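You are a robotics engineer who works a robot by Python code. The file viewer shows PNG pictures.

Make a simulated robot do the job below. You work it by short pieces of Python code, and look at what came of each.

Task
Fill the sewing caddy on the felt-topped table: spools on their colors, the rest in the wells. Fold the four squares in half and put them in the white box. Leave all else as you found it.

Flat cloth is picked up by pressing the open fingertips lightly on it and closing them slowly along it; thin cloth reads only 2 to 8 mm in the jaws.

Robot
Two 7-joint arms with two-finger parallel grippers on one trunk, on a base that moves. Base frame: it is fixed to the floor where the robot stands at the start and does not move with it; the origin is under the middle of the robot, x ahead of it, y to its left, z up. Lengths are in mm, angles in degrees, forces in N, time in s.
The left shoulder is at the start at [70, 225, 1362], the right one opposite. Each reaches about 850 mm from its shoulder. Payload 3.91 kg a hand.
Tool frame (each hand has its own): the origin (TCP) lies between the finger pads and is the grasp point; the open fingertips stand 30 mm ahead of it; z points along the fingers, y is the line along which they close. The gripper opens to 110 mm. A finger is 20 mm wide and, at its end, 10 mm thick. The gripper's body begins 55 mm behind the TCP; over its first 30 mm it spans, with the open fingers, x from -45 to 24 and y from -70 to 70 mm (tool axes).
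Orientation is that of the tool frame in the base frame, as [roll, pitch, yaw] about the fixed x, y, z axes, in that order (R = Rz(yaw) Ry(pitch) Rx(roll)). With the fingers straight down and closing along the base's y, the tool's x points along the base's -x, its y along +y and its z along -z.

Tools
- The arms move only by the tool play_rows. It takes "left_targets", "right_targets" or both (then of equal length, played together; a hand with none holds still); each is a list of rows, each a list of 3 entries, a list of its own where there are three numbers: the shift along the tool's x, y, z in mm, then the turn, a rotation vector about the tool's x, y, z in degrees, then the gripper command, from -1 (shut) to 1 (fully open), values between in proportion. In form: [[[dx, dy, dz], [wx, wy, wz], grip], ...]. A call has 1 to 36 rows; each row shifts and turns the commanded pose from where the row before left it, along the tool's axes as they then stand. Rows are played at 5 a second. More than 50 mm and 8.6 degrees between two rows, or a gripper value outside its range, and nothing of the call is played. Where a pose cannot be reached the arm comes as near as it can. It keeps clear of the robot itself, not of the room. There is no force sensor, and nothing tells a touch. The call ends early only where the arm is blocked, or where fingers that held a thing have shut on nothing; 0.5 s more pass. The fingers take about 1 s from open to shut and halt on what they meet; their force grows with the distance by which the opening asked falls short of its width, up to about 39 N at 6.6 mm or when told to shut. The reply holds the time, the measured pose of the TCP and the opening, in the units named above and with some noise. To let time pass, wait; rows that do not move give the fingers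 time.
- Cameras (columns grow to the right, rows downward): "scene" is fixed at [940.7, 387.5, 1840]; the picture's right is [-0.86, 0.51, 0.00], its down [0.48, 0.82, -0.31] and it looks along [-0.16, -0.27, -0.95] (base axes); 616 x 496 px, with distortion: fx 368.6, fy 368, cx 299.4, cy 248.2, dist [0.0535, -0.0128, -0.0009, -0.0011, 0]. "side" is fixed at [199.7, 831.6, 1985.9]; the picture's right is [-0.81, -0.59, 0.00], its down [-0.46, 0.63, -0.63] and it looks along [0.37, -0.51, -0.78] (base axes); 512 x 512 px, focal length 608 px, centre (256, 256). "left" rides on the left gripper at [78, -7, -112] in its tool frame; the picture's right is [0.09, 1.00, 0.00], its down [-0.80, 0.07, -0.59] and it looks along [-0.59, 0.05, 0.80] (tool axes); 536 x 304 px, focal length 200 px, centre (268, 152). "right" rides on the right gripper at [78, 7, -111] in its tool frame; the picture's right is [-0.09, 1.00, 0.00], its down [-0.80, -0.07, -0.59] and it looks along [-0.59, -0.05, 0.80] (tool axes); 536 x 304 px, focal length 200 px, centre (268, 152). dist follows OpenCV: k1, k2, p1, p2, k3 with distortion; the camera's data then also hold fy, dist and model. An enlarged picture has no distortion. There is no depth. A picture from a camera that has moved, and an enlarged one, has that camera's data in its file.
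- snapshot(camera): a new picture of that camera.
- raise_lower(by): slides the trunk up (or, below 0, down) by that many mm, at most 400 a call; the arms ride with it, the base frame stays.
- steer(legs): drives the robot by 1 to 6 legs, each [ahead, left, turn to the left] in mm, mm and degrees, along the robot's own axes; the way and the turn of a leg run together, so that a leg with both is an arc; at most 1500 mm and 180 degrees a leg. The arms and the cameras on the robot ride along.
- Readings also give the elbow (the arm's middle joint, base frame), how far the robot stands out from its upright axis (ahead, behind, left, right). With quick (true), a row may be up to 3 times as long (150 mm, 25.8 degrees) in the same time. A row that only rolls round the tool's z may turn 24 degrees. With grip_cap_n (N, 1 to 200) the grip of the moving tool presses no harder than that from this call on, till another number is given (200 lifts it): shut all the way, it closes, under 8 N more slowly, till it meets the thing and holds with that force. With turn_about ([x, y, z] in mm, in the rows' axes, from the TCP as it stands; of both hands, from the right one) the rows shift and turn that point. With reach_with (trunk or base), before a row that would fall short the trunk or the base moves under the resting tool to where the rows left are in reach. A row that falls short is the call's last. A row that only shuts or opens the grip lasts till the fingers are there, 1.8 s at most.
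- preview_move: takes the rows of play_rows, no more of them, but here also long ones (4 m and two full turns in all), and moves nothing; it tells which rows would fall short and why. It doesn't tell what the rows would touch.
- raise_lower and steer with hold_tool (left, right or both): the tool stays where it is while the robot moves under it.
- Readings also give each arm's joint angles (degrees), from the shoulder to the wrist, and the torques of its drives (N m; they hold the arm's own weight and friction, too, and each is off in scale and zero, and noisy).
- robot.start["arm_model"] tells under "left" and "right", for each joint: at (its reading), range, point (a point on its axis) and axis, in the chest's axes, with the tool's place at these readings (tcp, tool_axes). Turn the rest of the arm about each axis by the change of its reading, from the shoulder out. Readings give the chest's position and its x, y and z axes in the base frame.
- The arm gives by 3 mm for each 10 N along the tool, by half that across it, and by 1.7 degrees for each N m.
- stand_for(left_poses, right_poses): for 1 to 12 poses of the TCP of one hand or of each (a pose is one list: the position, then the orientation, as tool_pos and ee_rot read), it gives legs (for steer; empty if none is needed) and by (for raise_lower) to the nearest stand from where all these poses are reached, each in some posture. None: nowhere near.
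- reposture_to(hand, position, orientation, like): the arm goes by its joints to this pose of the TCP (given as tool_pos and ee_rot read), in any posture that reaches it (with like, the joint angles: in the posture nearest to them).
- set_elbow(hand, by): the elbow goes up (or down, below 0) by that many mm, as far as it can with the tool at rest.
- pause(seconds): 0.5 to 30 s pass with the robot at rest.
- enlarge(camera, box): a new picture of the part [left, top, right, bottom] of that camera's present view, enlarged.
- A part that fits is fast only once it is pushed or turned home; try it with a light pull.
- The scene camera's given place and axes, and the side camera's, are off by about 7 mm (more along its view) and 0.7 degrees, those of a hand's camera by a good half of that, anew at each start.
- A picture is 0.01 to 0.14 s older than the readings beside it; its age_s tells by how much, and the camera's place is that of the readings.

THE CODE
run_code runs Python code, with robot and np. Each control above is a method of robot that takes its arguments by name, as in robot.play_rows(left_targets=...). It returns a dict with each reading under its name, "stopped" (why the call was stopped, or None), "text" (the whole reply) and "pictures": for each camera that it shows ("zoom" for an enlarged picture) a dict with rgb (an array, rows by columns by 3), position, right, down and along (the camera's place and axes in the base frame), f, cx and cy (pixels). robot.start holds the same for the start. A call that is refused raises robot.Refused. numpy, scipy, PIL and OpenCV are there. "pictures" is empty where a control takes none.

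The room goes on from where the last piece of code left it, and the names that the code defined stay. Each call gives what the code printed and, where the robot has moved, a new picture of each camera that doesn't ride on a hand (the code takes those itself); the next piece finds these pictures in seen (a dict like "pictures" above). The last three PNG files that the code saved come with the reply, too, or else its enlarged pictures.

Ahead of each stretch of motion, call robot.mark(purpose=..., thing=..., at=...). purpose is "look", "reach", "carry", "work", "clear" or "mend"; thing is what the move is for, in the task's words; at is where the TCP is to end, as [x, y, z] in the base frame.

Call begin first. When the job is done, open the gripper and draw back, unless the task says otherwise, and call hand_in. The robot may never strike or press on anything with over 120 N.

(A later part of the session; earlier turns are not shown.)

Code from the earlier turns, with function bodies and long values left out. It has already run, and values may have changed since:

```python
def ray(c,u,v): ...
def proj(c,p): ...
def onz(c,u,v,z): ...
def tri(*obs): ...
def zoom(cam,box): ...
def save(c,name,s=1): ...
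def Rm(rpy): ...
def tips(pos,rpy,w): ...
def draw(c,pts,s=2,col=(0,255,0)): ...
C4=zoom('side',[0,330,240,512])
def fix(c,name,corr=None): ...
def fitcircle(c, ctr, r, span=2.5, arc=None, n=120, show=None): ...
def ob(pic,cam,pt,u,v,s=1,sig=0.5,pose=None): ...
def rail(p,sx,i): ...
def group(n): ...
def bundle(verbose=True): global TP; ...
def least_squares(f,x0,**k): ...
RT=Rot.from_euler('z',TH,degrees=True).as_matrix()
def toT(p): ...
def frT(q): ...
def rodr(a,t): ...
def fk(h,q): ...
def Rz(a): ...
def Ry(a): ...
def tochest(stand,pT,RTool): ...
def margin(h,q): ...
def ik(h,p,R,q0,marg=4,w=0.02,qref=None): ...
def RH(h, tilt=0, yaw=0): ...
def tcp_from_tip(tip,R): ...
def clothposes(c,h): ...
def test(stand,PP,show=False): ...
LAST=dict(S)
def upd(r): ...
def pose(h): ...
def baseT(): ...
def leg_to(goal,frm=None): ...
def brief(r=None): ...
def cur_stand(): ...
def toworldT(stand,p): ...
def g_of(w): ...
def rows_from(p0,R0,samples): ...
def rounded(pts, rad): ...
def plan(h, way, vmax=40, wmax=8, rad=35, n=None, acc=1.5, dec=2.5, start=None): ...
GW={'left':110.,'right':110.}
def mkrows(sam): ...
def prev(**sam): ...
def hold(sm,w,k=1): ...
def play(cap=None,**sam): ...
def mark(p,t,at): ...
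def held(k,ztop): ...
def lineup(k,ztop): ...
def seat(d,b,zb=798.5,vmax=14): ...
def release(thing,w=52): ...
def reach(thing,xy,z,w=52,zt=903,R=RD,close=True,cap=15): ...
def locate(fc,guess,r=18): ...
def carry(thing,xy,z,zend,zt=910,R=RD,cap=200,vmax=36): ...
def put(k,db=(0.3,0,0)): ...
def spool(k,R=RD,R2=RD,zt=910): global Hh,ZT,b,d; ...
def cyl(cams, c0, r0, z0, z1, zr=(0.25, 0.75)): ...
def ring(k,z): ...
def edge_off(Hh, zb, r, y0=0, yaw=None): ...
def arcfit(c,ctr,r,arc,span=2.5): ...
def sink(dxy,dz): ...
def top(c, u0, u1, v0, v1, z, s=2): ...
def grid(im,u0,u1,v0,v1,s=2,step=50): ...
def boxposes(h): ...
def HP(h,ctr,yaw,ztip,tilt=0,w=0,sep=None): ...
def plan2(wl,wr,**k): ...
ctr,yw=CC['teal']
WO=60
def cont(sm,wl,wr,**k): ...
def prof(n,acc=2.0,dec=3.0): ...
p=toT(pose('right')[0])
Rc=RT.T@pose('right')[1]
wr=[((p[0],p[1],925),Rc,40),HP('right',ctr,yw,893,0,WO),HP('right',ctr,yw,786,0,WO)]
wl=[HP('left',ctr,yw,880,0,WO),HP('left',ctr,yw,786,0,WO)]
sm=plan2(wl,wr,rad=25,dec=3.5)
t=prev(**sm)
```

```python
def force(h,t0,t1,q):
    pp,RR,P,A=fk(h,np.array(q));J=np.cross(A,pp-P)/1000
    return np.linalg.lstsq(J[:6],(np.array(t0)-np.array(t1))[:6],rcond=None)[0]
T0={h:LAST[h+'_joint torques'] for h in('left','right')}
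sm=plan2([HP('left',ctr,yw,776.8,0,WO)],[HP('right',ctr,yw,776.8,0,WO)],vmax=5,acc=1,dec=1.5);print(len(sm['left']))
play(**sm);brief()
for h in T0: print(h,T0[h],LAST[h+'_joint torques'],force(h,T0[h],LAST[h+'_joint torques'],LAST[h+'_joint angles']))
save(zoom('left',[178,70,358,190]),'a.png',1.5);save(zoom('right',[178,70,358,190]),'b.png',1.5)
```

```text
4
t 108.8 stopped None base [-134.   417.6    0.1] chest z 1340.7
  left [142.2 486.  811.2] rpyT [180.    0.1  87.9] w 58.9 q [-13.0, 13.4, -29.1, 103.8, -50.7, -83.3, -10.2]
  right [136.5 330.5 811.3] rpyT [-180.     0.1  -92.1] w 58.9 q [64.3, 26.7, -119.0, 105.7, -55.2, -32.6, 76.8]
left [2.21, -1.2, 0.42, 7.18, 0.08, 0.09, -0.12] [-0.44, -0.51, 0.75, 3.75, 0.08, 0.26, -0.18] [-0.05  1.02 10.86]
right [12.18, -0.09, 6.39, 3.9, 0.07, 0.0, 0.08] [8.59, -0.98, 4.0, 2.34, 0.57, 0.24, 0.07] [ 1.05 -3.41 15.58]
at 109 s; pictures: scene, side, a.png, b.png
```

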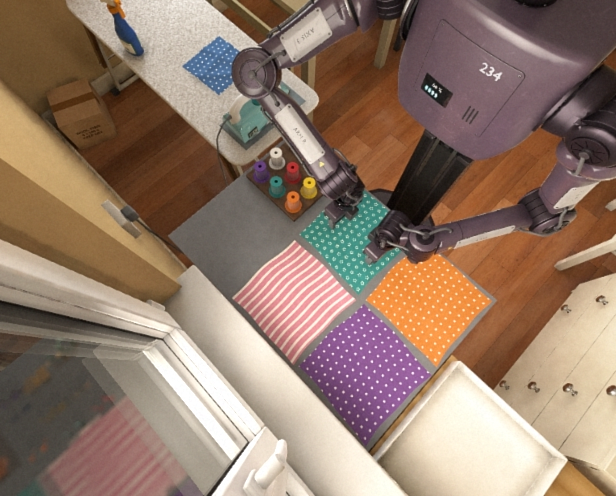

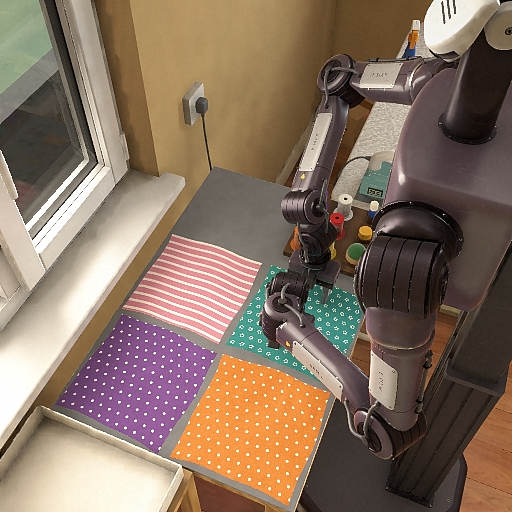

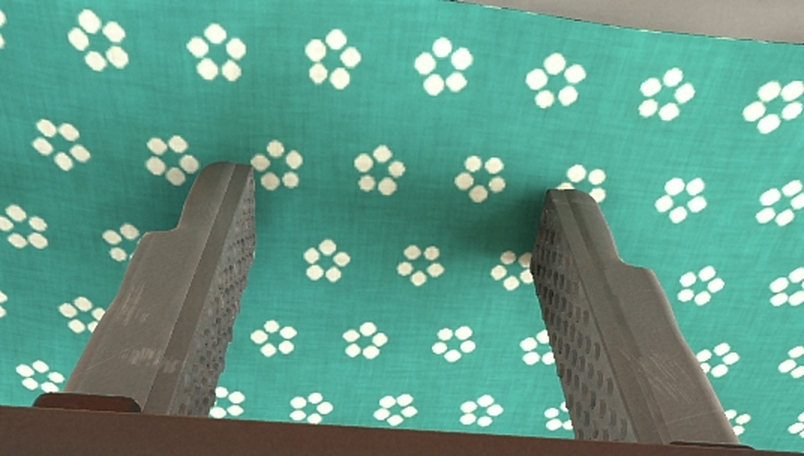

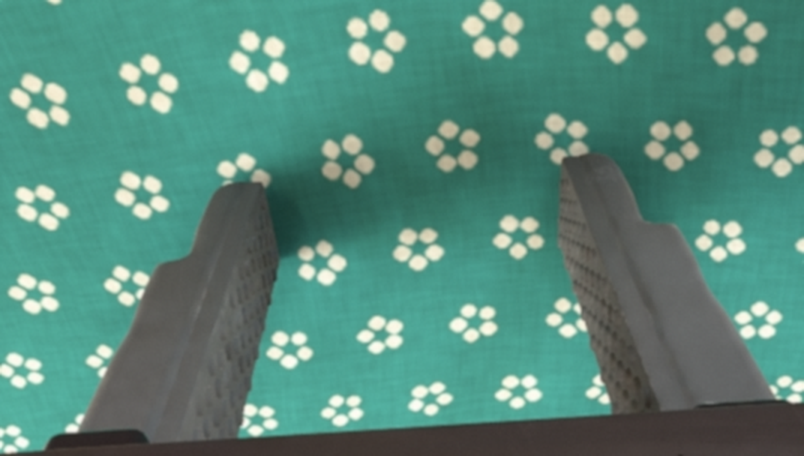

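```python
def pinch(dz0=0,w0=60,n=9):
    rows=[[[0,0,-dz0 if i==0 else 0],[0,0,0],g_of(w0*(1-(i+1)/n))] for i in range(n)]+[[[0,0,0],[0,0,0],-1.]]
    r=upd(robot.play_rows(left_targets=rows,right_targets=rows));GW['left']=GW['right']=0.
    if r['stopped']: print('!!',r['stopped'])
mark('work','teal square',HP('right',ctr,yw,781)[0])
pinch(2);brief()
save(zoom('left',[128,20,408,200]),'a.png',1.5);save(zoom('right',[128,20,408,200]),'b.png',1.5);save(zoom('scene',[280,160,430,300]),'c.png',2)
```

```text
t 118.9 stopped None base [-134.1  417.6    0.1] chest z 1340.6
  left [142.2 485.6 811.5] rpyT [180.    0.3  87.7] w 2.7 q [-13.1, 13.4, -29.1, 103.9, -50.8, -83.3, -10.3]
  right [135.1 331.  811.6] rpyT [179.8   0.3 -92. ] w 8.6 q [64.2, 27.0, -118.9, 106.0, -55.1, -32.7, 76.6]
at 119 s; pictures: scene, side, a.png, b.png, c.png
```

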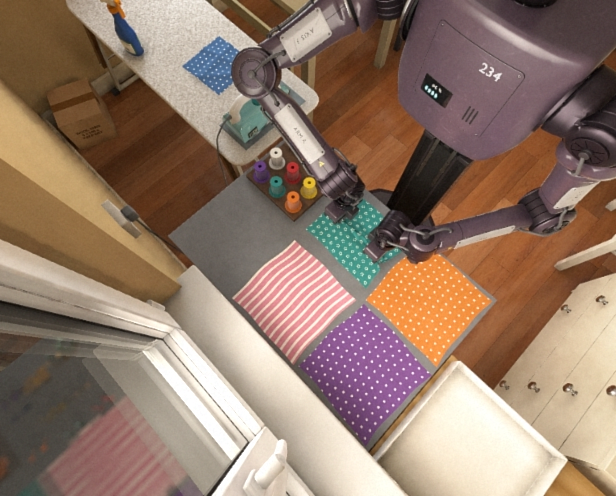

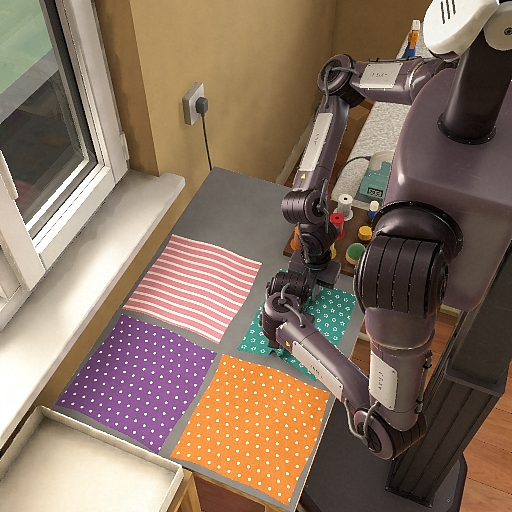

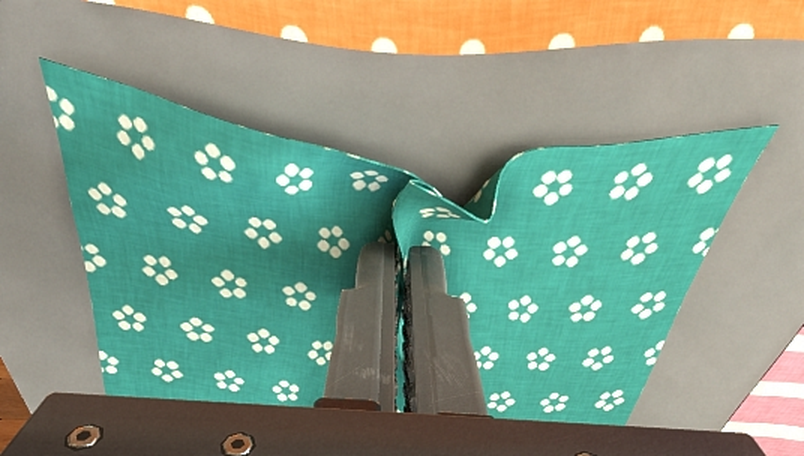

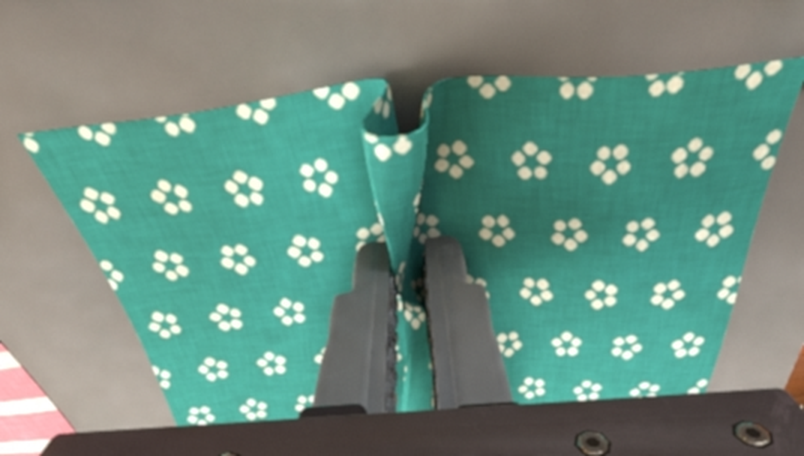

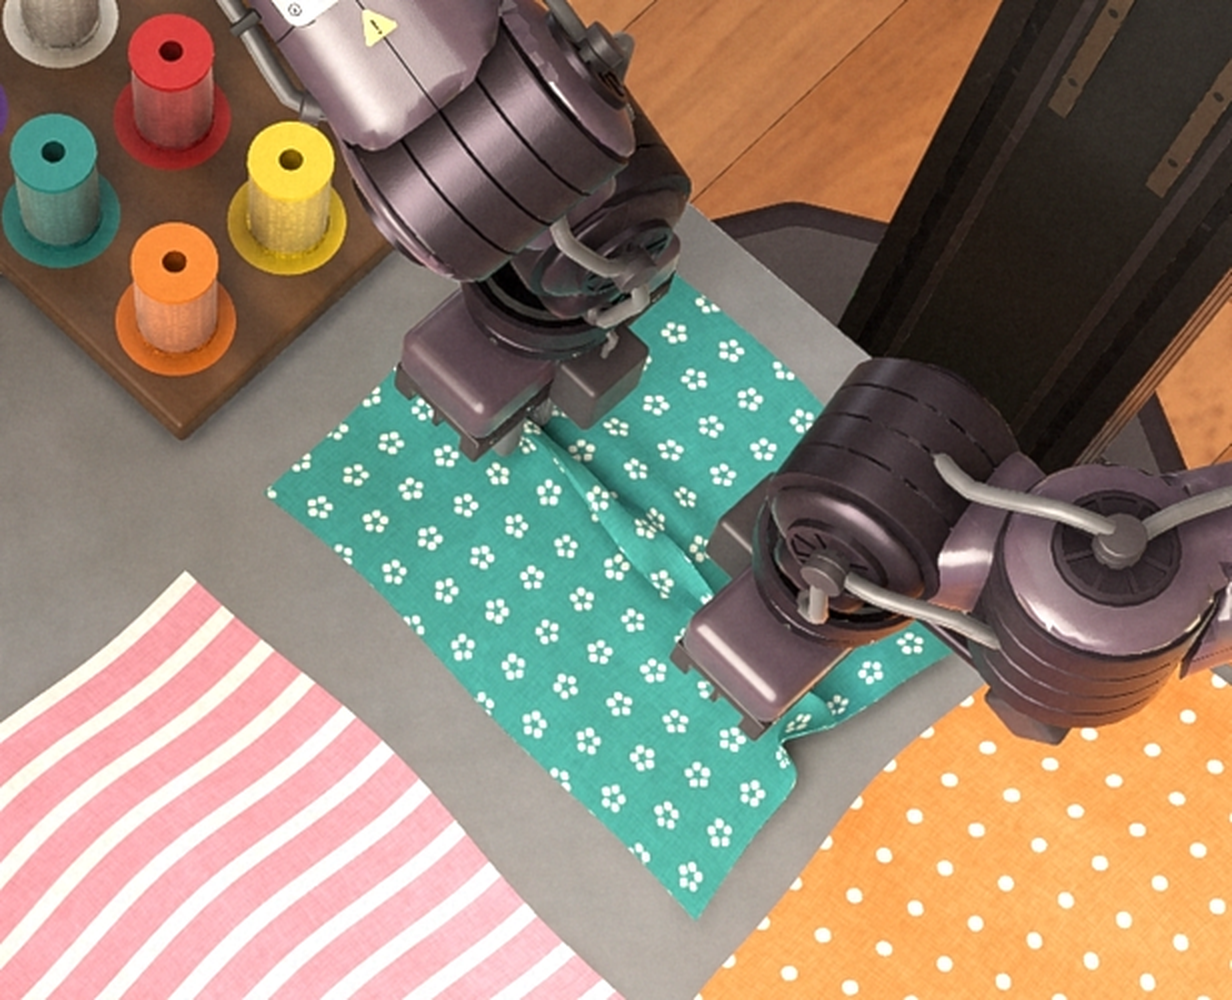

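```python
zl=zoom('left',[128,20,408,200]);zr=zoom('right',[128,20,408,200]);hl,hr=fix(zl,'left'),fix(zr,'right')
print('left pinch',toT(pose('left')[0]),'corners',toT(onz(hl,39/1.5,57/1.5,779.6)),toT(onz(hl,779/1.5,125/1.5,779.6)))
print('right pinch',toT(pose('right')[0]),'corners',toT(onz(hr,19/1.5,133/1.5,779.6)),toT(onz(hr,806/1.5,56/1.5,779.6)))
save(zoom('left',[228,70,308,170]),'a.png',2);save(zoom('right',[228,70,308,170]),'b.png',2);save(zoom('side',[230,270,370,400]),'c.png',2)
```

```text
left pinch [142.21 485.56 811.5 ] corners [ 52.35 541.21 779.6 ] [243.5  534.65 779.6 ]
right pinch [135.06 330.97 811.6 ] corners [232.97 279.22 779.6 ] [ 32.15 285.95 779.6 ]
at 119 s; pictures: a.png, b.png, c.png
```

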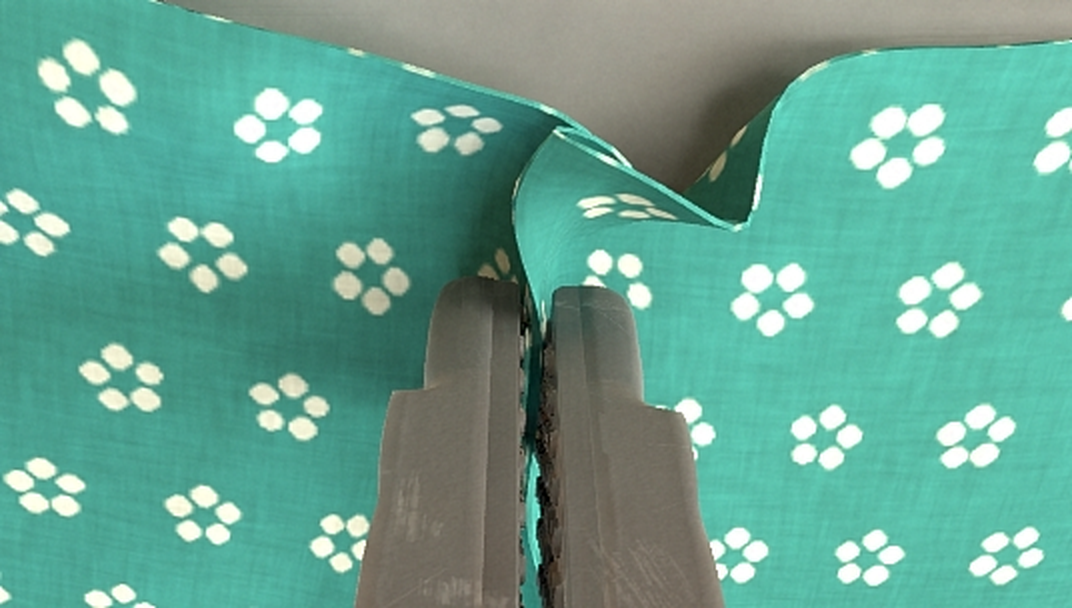

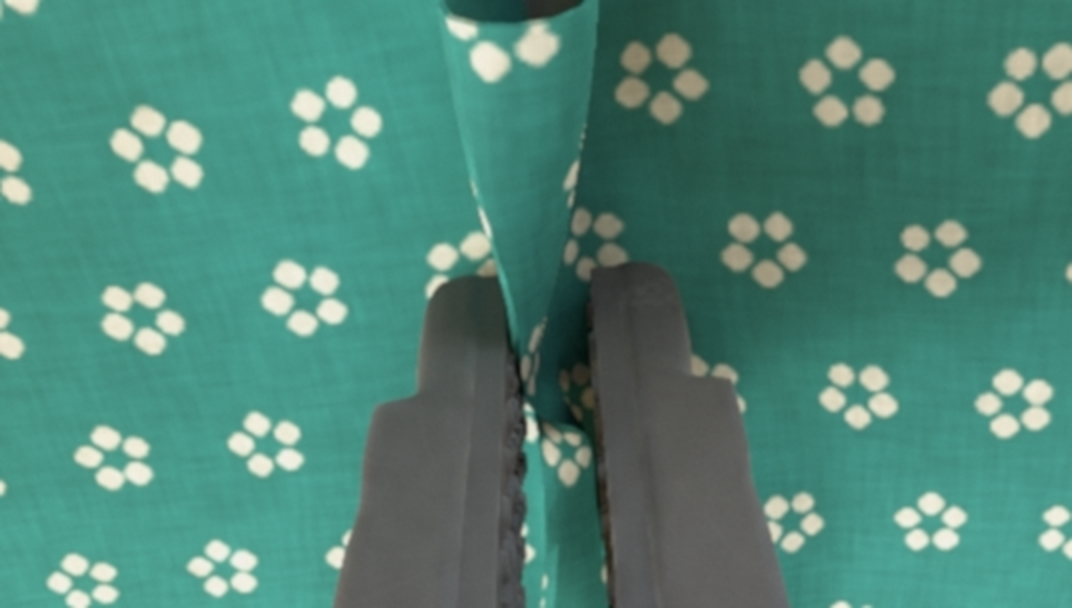

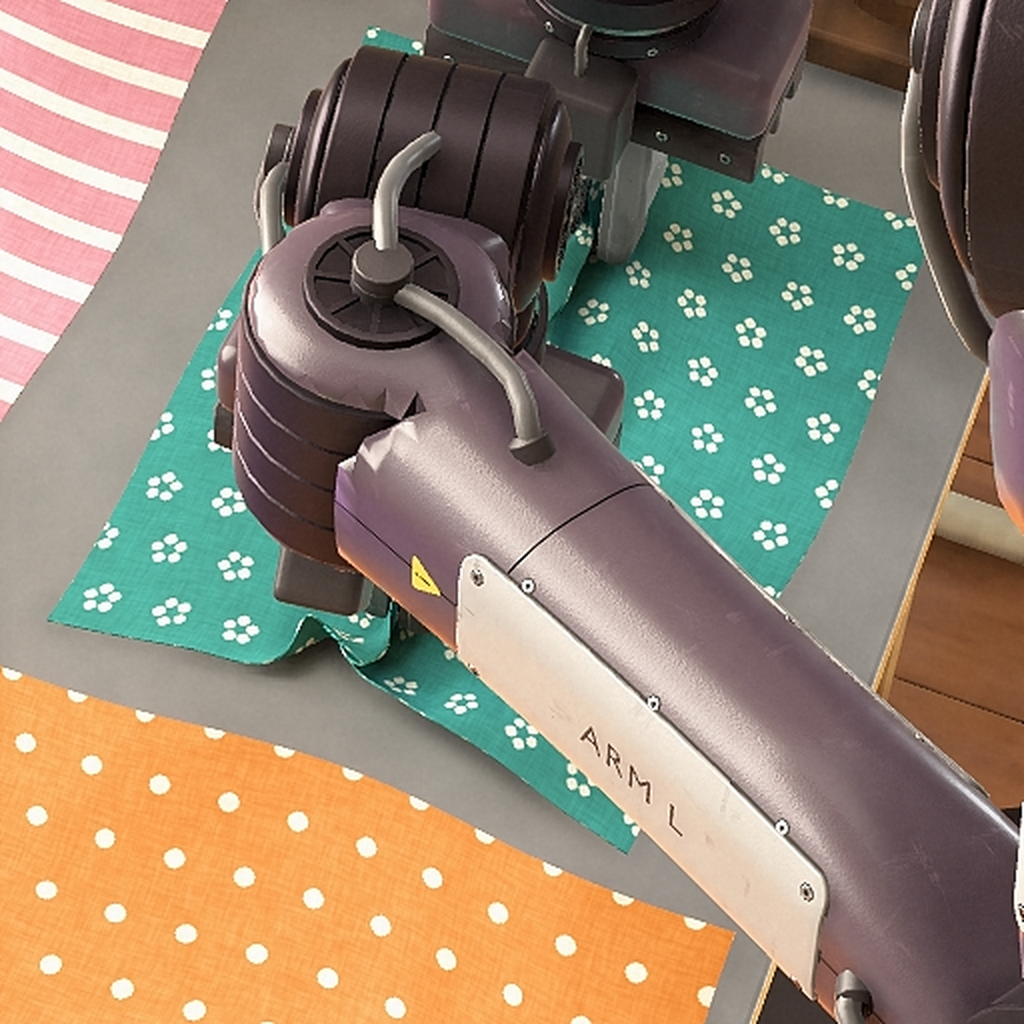

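```python
wl=[HP('left',ctr,yw,890,0),HP('left',(300,418),0,1040,35)];wr=[HP('right',ctr,yw,890,0),HP('right',(300,418),0,1040,35)]
sm=plan2(wl,wr,vmax=26,acc=3,dec=3,rad=30);t=prev(**sm);print(len(sm['left']),t)
if t=='every row is in reach':
    mark('work','teal square',wr[-1][0]);play(**sm);brief()
    save(zoom('left',[68,0,468,220]),'a.png',1.5);save(zoom('right',[68,0,468,220]),'b.png',1.5);save(zoom('scene',[230,180,420,360]),'c.png',2)
```

```text
15 every row is in reach
t 123.0 stopped None base [-134.   417.6    0.1] chest z 1341.2
  left [ 281.7  496.5 1062.3] rpyT [144.7   0.   90.2] w 2.7 q [0.5, 14.0, -27.0, 132.4, -42.3, -97.4, -17.9]
  right [ 282.3  340.7 1061.7] rpyT [-144.9   -0.4  -90.4] w 8.6 q [110.2, 19.3, -119.9, 130.0, -72.0, -32.9, 109.4]
at 123 s; pictures: scene, side, a.png, b.png, c.png
```

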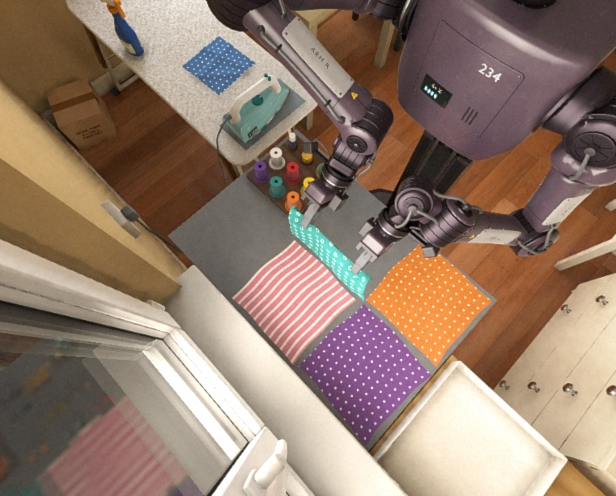

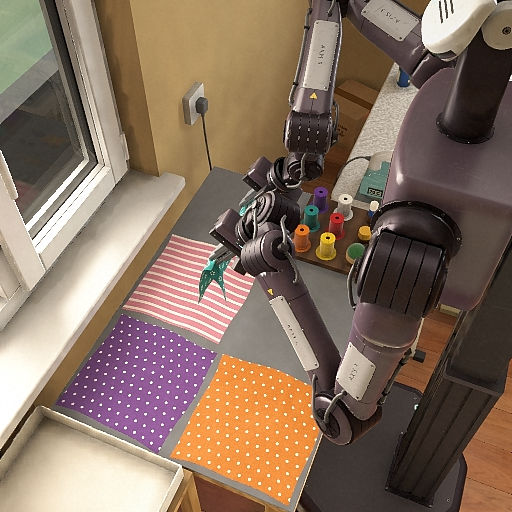

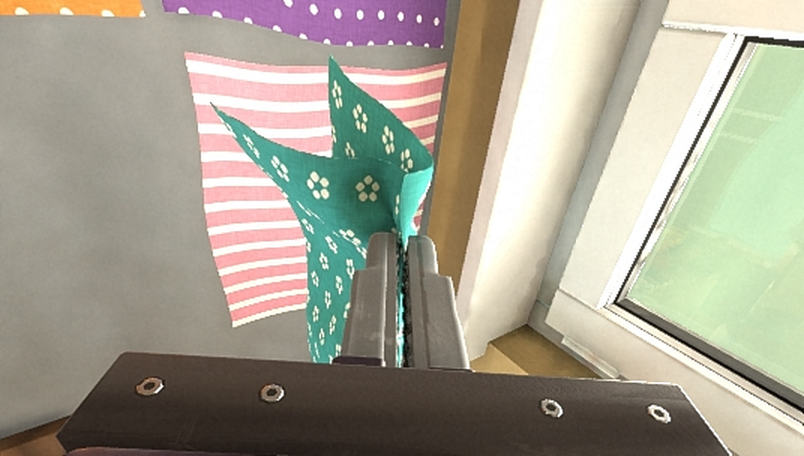

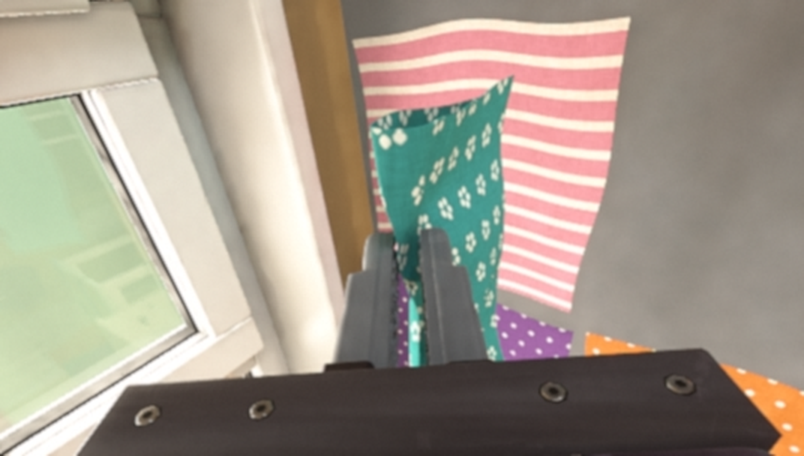

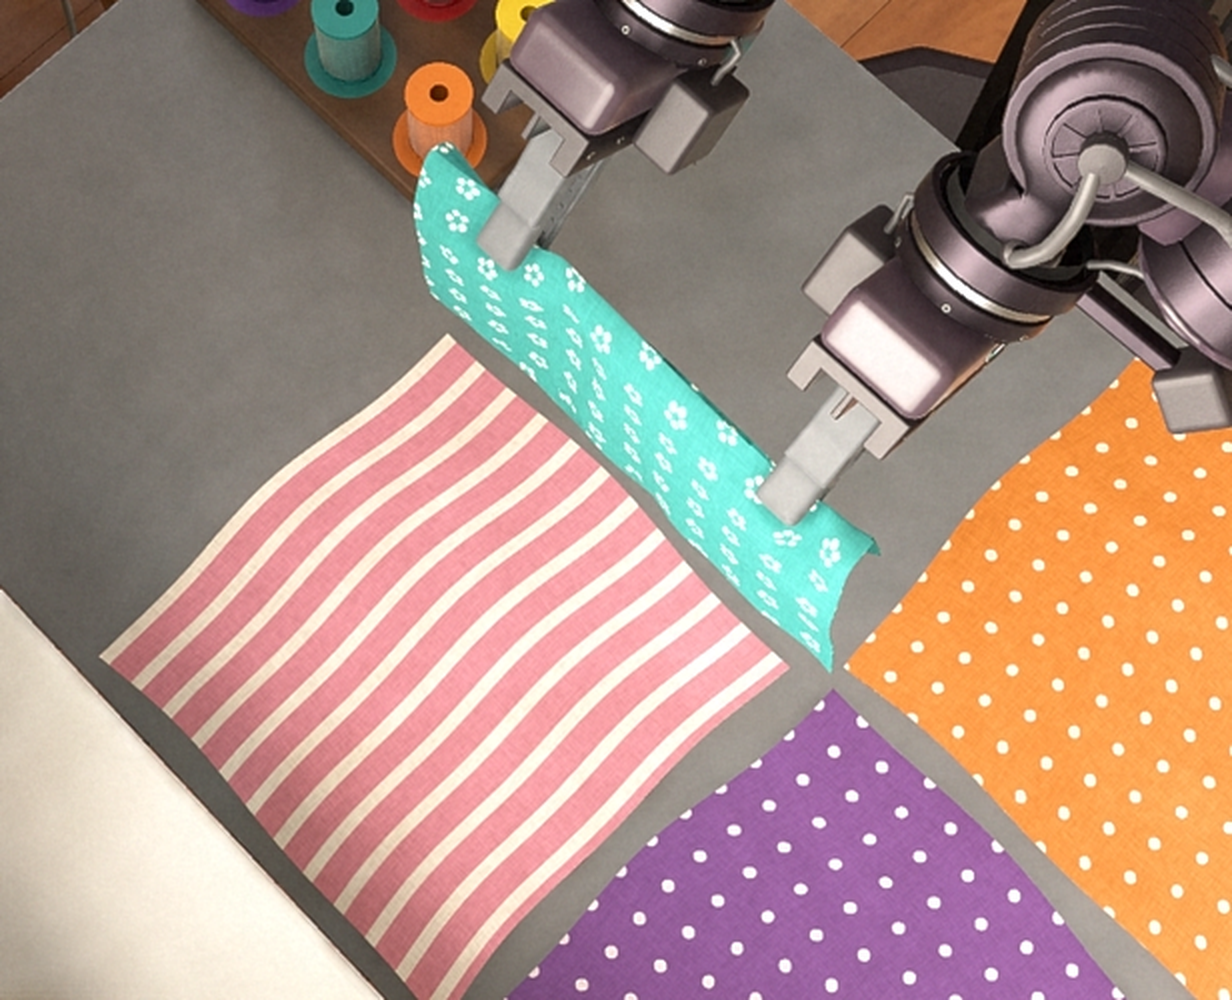

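```python
BOXST=(-285,810,10)
def drive(*goals):
    legs=[];f=baseT()
    for g in goals: legs.append(leg_to(g,f));f=g
    r=upd(robot.steer(legs=legs))
    extra=[l for l in r['text'].split('\n') if not any(l.startswith(x) for x in('t:','left_','right_','trunk','robot x','stands','chest')) and 'joints allow' not in l]
    if extra or r['stopped']: print('!!',r['stopped'],extra)
    return not r['stopped']
mark('carry','teal square',HP('right',(340,985),0,800,35)[0])
if drive((-265,545,3),BOXST):
    upd(robot.raise_lower(by=-90))
brief();print(LAST['left_elbow'],LAST['right_elbow'])
```

```text
t 128.6 stopped None base [-286.3  813.3    9.7] chest z 1251.9
  left [108.7 957.  973.4] rpyT [144.8  -0.2 100. ] w 2.7 q [0.5, 13.6, -26.9, 132.3, -42.7, -97.7, -18.0]
  right [136.5 803.7 972.2] rpyT [-144.7   -0.5  -80.5] w 8.6 q [110.0, 19.3, -119.9, 129.9, -72.2, -33.2, 109.3]
[47.0, 728.0, 959.0] [519.0, 286.0, 1342.0]
at 129 s; pictures: scene, side
```

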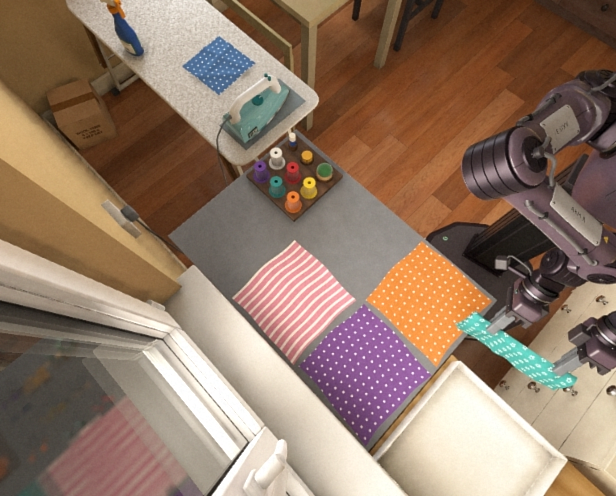

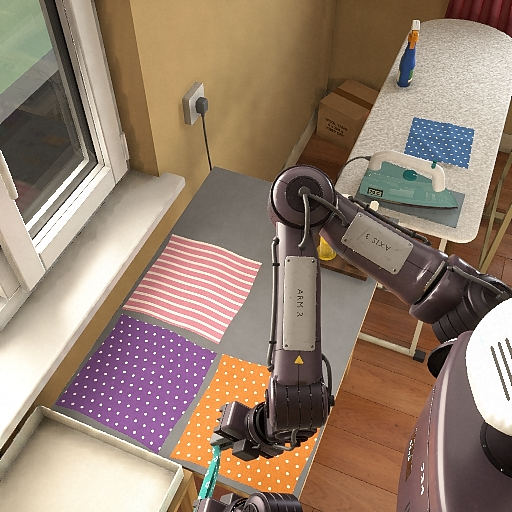

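```python
zl=zoom('left',[68,0,468,220]);hl=fix(zl,'left');p,R=pose('left')
for u,v in((120,352),(694,405)):
    o,dd=ray(hl,u/1.5,v/1.5);o=R.T@(o-p);dd=R.T@dd;print('rail corner',o+dd*(23-o[0])/dd[0])
VB=987
def both(ways,**k): return plan2([HP('left',*w) for w in ways],[HP('right',*w) for w in ways],**k)
def both_c(sm,ways,**k): return cont(sm,[HP('left',*w) for w in ways],[HP('right',*w) for w in ways],**k)
sm=both([((400,VB),0,965,42),((482,VB),0,945,45),((485,VB),0,908,45)],vmax=40,acc=2.5,dec=3.5,rad=40)
s2=both_c(sm,[((430,VB),0,873,43),((340,VB),0,799,33)],vmax=20,rad=20)
print(len(sm['left']),len(s2['left']),prev(**s2))
save(zl,'a.png',1.5);save(zoom('right',[68,0,468,220]),'b.png',1.5)
```

```text
rail corner [ 23.   -53.45 -53.4 ]
rail corner [ 23.    56.41 -58.43]
13 24 every row is in reach
at 129 s; pictures: scene, side, a.png, b.png
```

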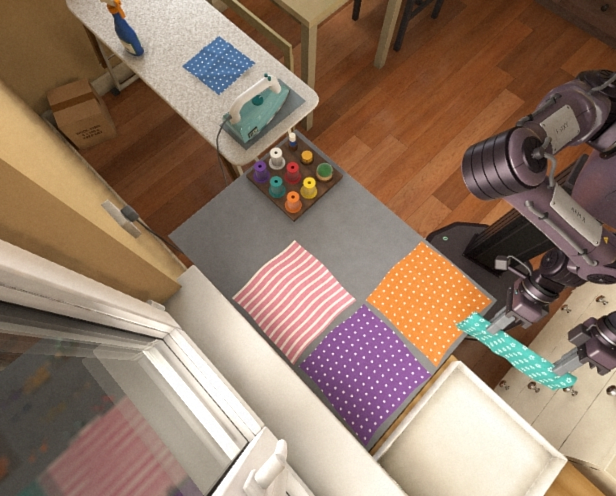

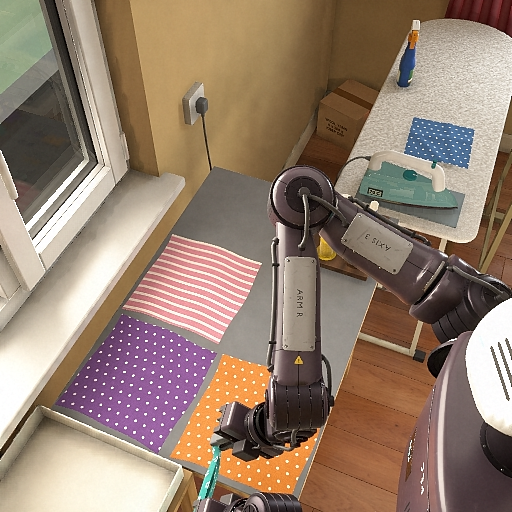

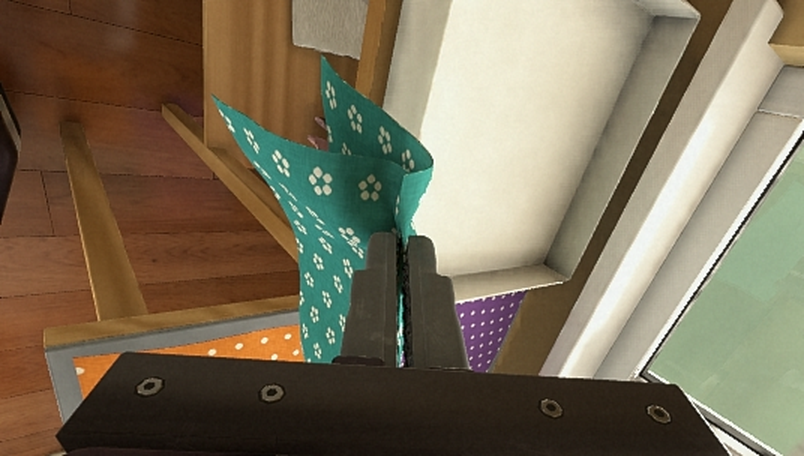

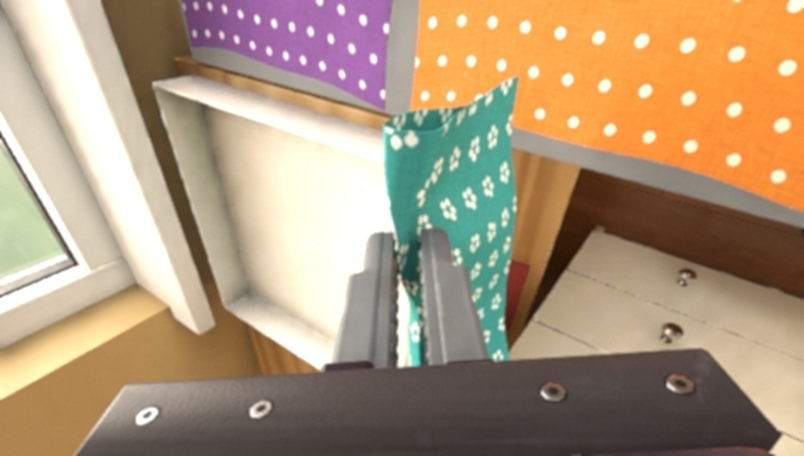

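```python
hr=fix(zoom('right',[68,0,468,220]),'right');f4=fix(C4,'side')
for nm,a,b_ in(('rim',(153,83),(160,567)),('floor',(204,106),(189,615))):
    t=tri((hr,a[0]/1.5,a[1]/1.5),(f4,b_[0]/2,b_[1]/2));print(nm,toT(t[0]),t[1])
sm=both([((270,VB-25),3,968,40),((482,VB),0,955,45),((485,VB),0,908,45)],vmax=40,acc=2.5,dec=4,rad=45)
t=prev(**sm);print(len(sm['left']),t)
if t=='every row is in reach':
    mark('carry','teal square',HP('right',(340,VB),0,799,33)[0]);play(**sm);brief()
    zl=zoom('left',[68,0,468,220]);zr=zoom('right',[68,0,468,220]);zs=zoom('scene',[370,340,590,496])
    save(zl,'a.png',1.5);save(zr,'b.png',1.5);save(zs,'c.png',1.5)
```

```text
rim [551.6  833.9  826.39] [0.6, 0.6]
floor [531.78 849.74 797.12] [11.0, 11.0]
14 every row is in reach
t 133.1 stopped None base [-286.3  813.3    9.7] chest z 1251.4
  left [ 464.4 1065.6  929.2] rpyT [135.1   0.   90.1] w 2.7 q [49.2, 7.9, -27.7, 50.8, -21.9, -45.7, -52.8]
  right [464.5 909.5 929.3] rpyT [-135.    -0.1  -89.7] w 8.6 q [87.2, -5.9, -121.3, 38.7, -44.8, -17.8, 60.2]
at 133 s; pictures: scene, side, a.png, b.png, c.png
```

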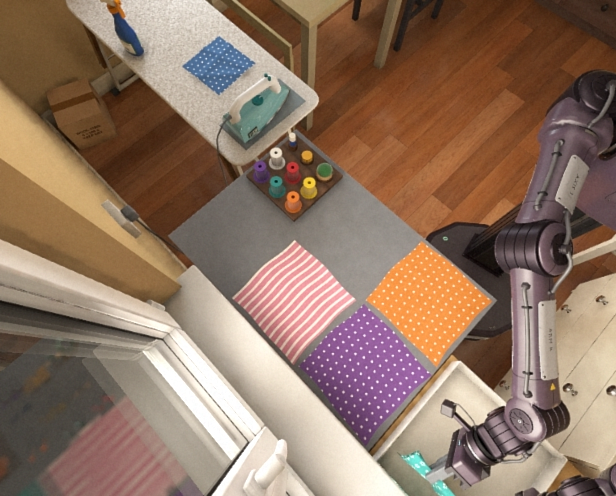

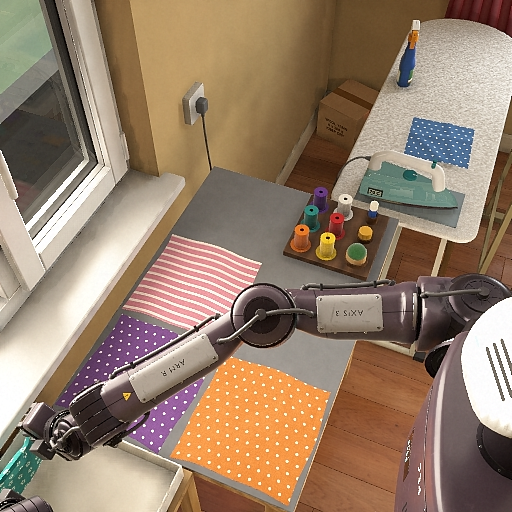

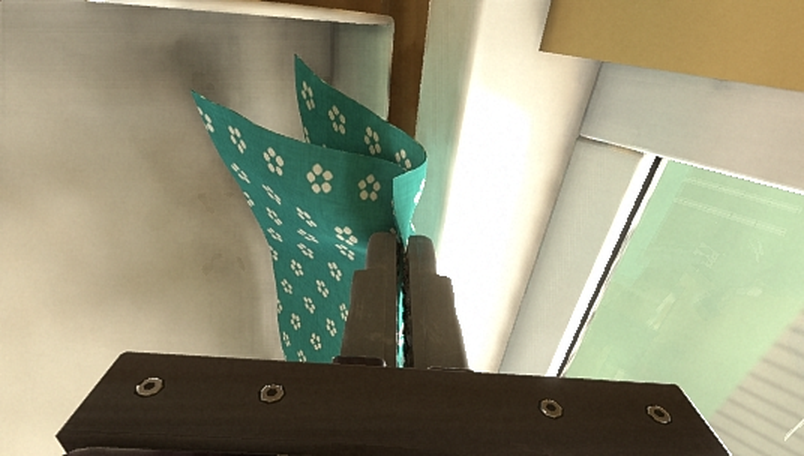

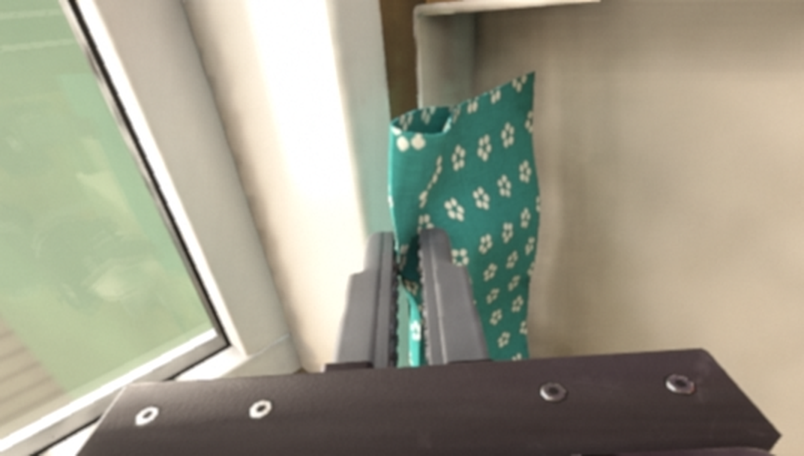

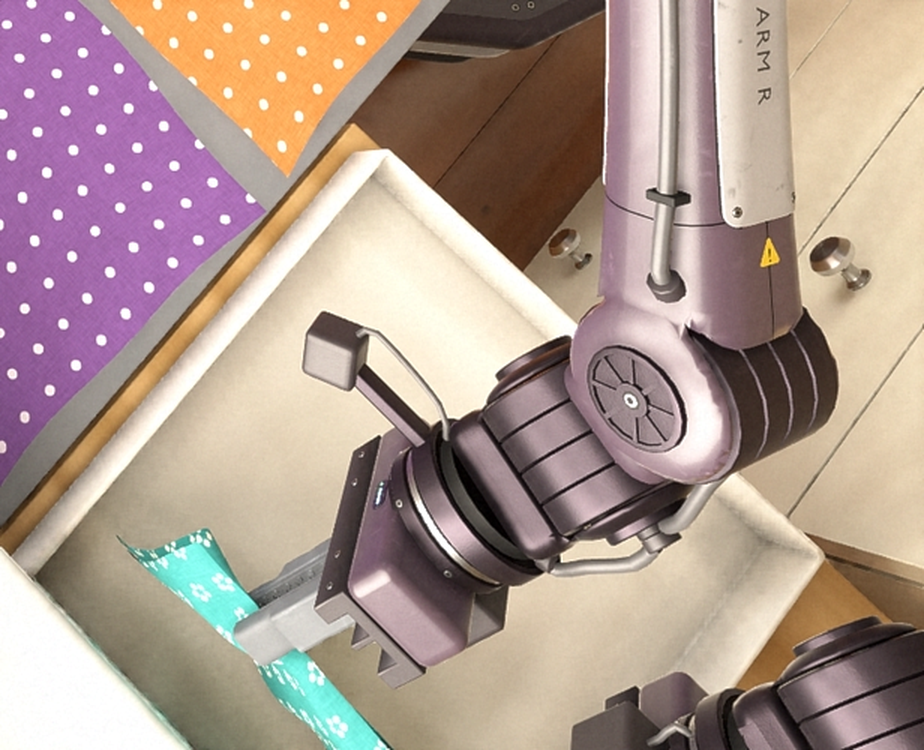

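```python
hr,hl,hs=fix(zr,'right'),fix(zl,'left'),fix(zs,'scene')
t=tri((hr,535/1.5,72/1.5),(hs,118/1.5,535/1.5));print('cloth corner',toT(t[0]),t[1])
t=tri((hr,414/1.5,5/1.5),(f4,80,283.5));print('rim fr',toT(t[0]),t[1])
for z in(780,785,790): print(z,'floor corner would be at',proj(hr,onz(f4,94.5,307.5,z))*1.5, 'far-left',proj(hl,frT([546.5,1134,z]))*1.5)
print('left rim corner',toT(onz(hl,393/1.5,17/1.5,829)))
a=zoom('right',[248,0,368,70]);save(a,'a.png',2);fa_=fix(a,'right');print([proj(fa_,onz(f4,94.5,307.5,z))*2 for z in(780,785,790)])
```

```text
cloth corner [496.95 862.18 805.03] [0.9, 0.9]
rim fr [551.62 833.31 827.86] [0.6, 0.6]
780 floor corner would be at [479.23   4.43] far-left [321.75  24.2 ]
785 floor corner would be at [477.5    7.95] far-left [327.26  25.14]
790 floor corner would be at [475.71  11.57] far-left [332.9   26.11]
left rim corner [ 553.21 1141.42  829.  ]
[array([522.86,  19.28]), array([515.39,  34.47]), array([507.69,  50.14])]
at 133 s; pictures: a.png
```

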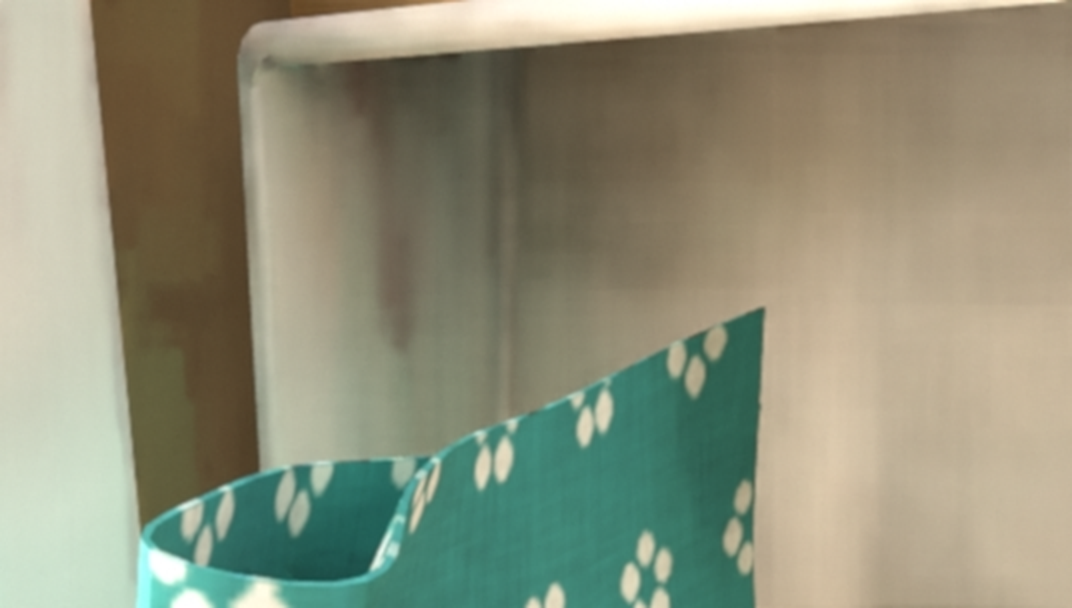

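```python
sm=both([((475,VB),0,888,45),((425,VB),0,867,42),((340,VB),0,800,33)],vmax=19,acc=2,dec=3,rad=20)
t=prev(**sm);print(len(sm['left']),t)
def look(box=(370,340,590,496)):
    global zl,zr,zs
    zl=zoom('left',[68,0,468,220]);zr=zoom('right',[68,0,468,220]);zs=zoom('scene',box)
    save(zl,'a.png',1.5);save(zr,'b.png',1.5);save(zs,'c.png',1.5)
if t=='every row is in reach':
    play(**sm);brief();look()
```

```text
12 every row is in reach
t 136.7 stopped None base [-286.3  813.3    9.7] chest z 1250.8
  left [ 323.  1065.4  825.1] rpyT [146.7   0.   89.8] w 2.7 q [25.3, 15.7, -24.0, 75.7, -29.2, -56.0, -46.6]
  right [323.3 909.8 825.3] rpyT [-146.9    0.1  -90.4] w 8.6 q [81.6, 0.2, -118.6, 61.8, -51.6, -26.7, 73.6]
at 137 s; pictures: scene, side, a.png, b.png, c.png
```

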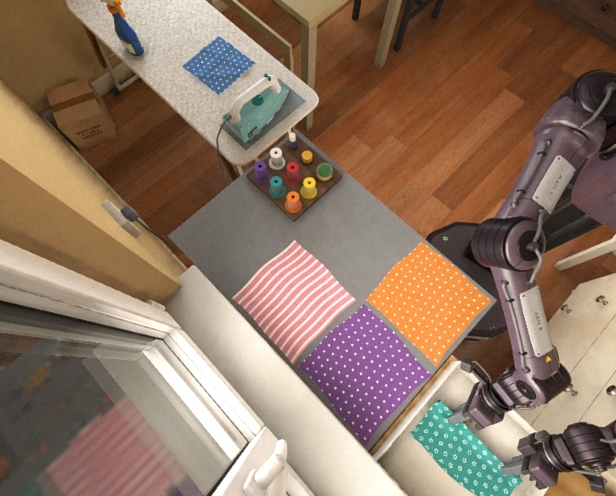

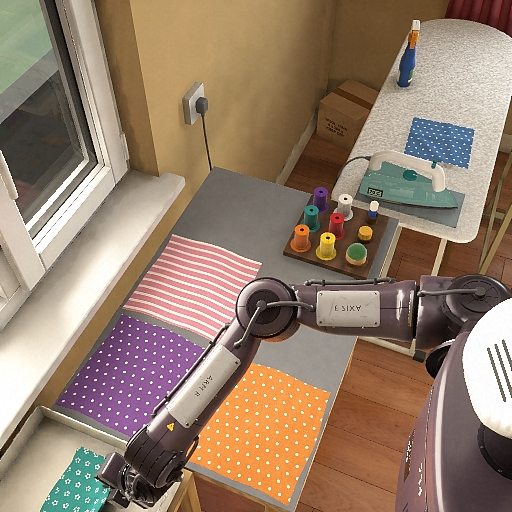

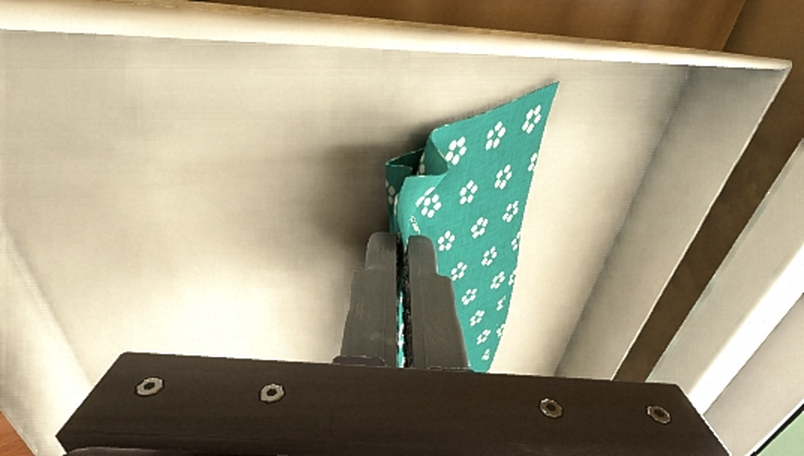

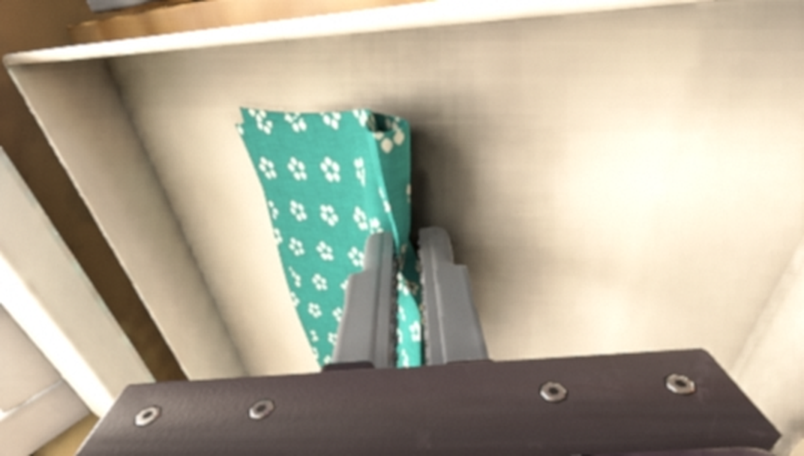

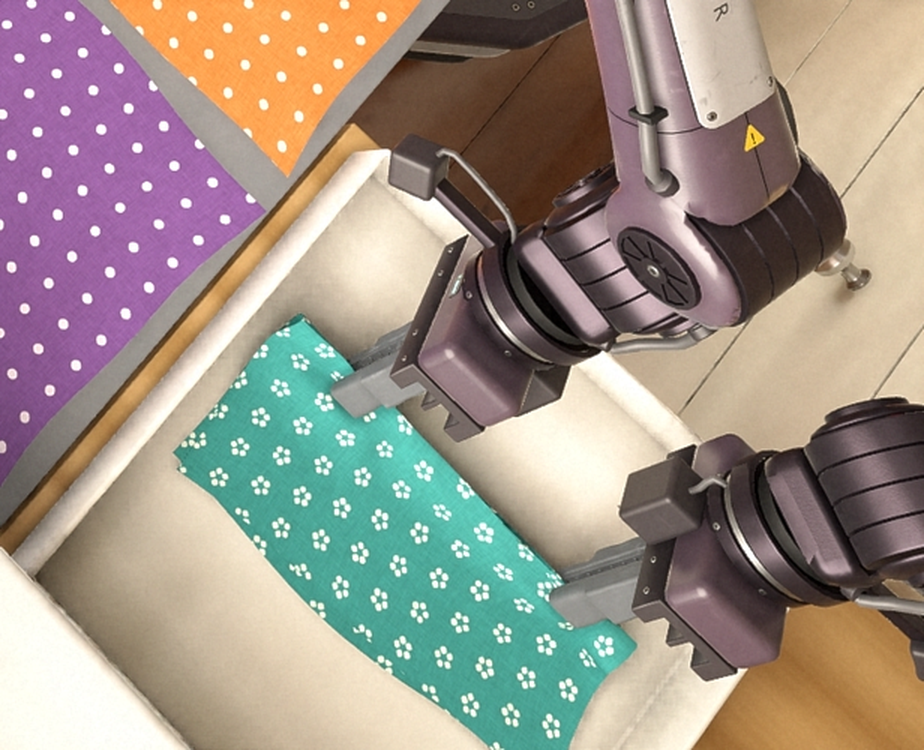

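```python
save(zoom('left',[235,30,365,130]),'a.png',2);save(zoom('right',[175,40,305,130]),'b.png',2);save(zoom('scene',[470,440,545,496]),'c.png',1.5)
```

```text
at 137 s; pictures: a.png, b.png, c.png
```

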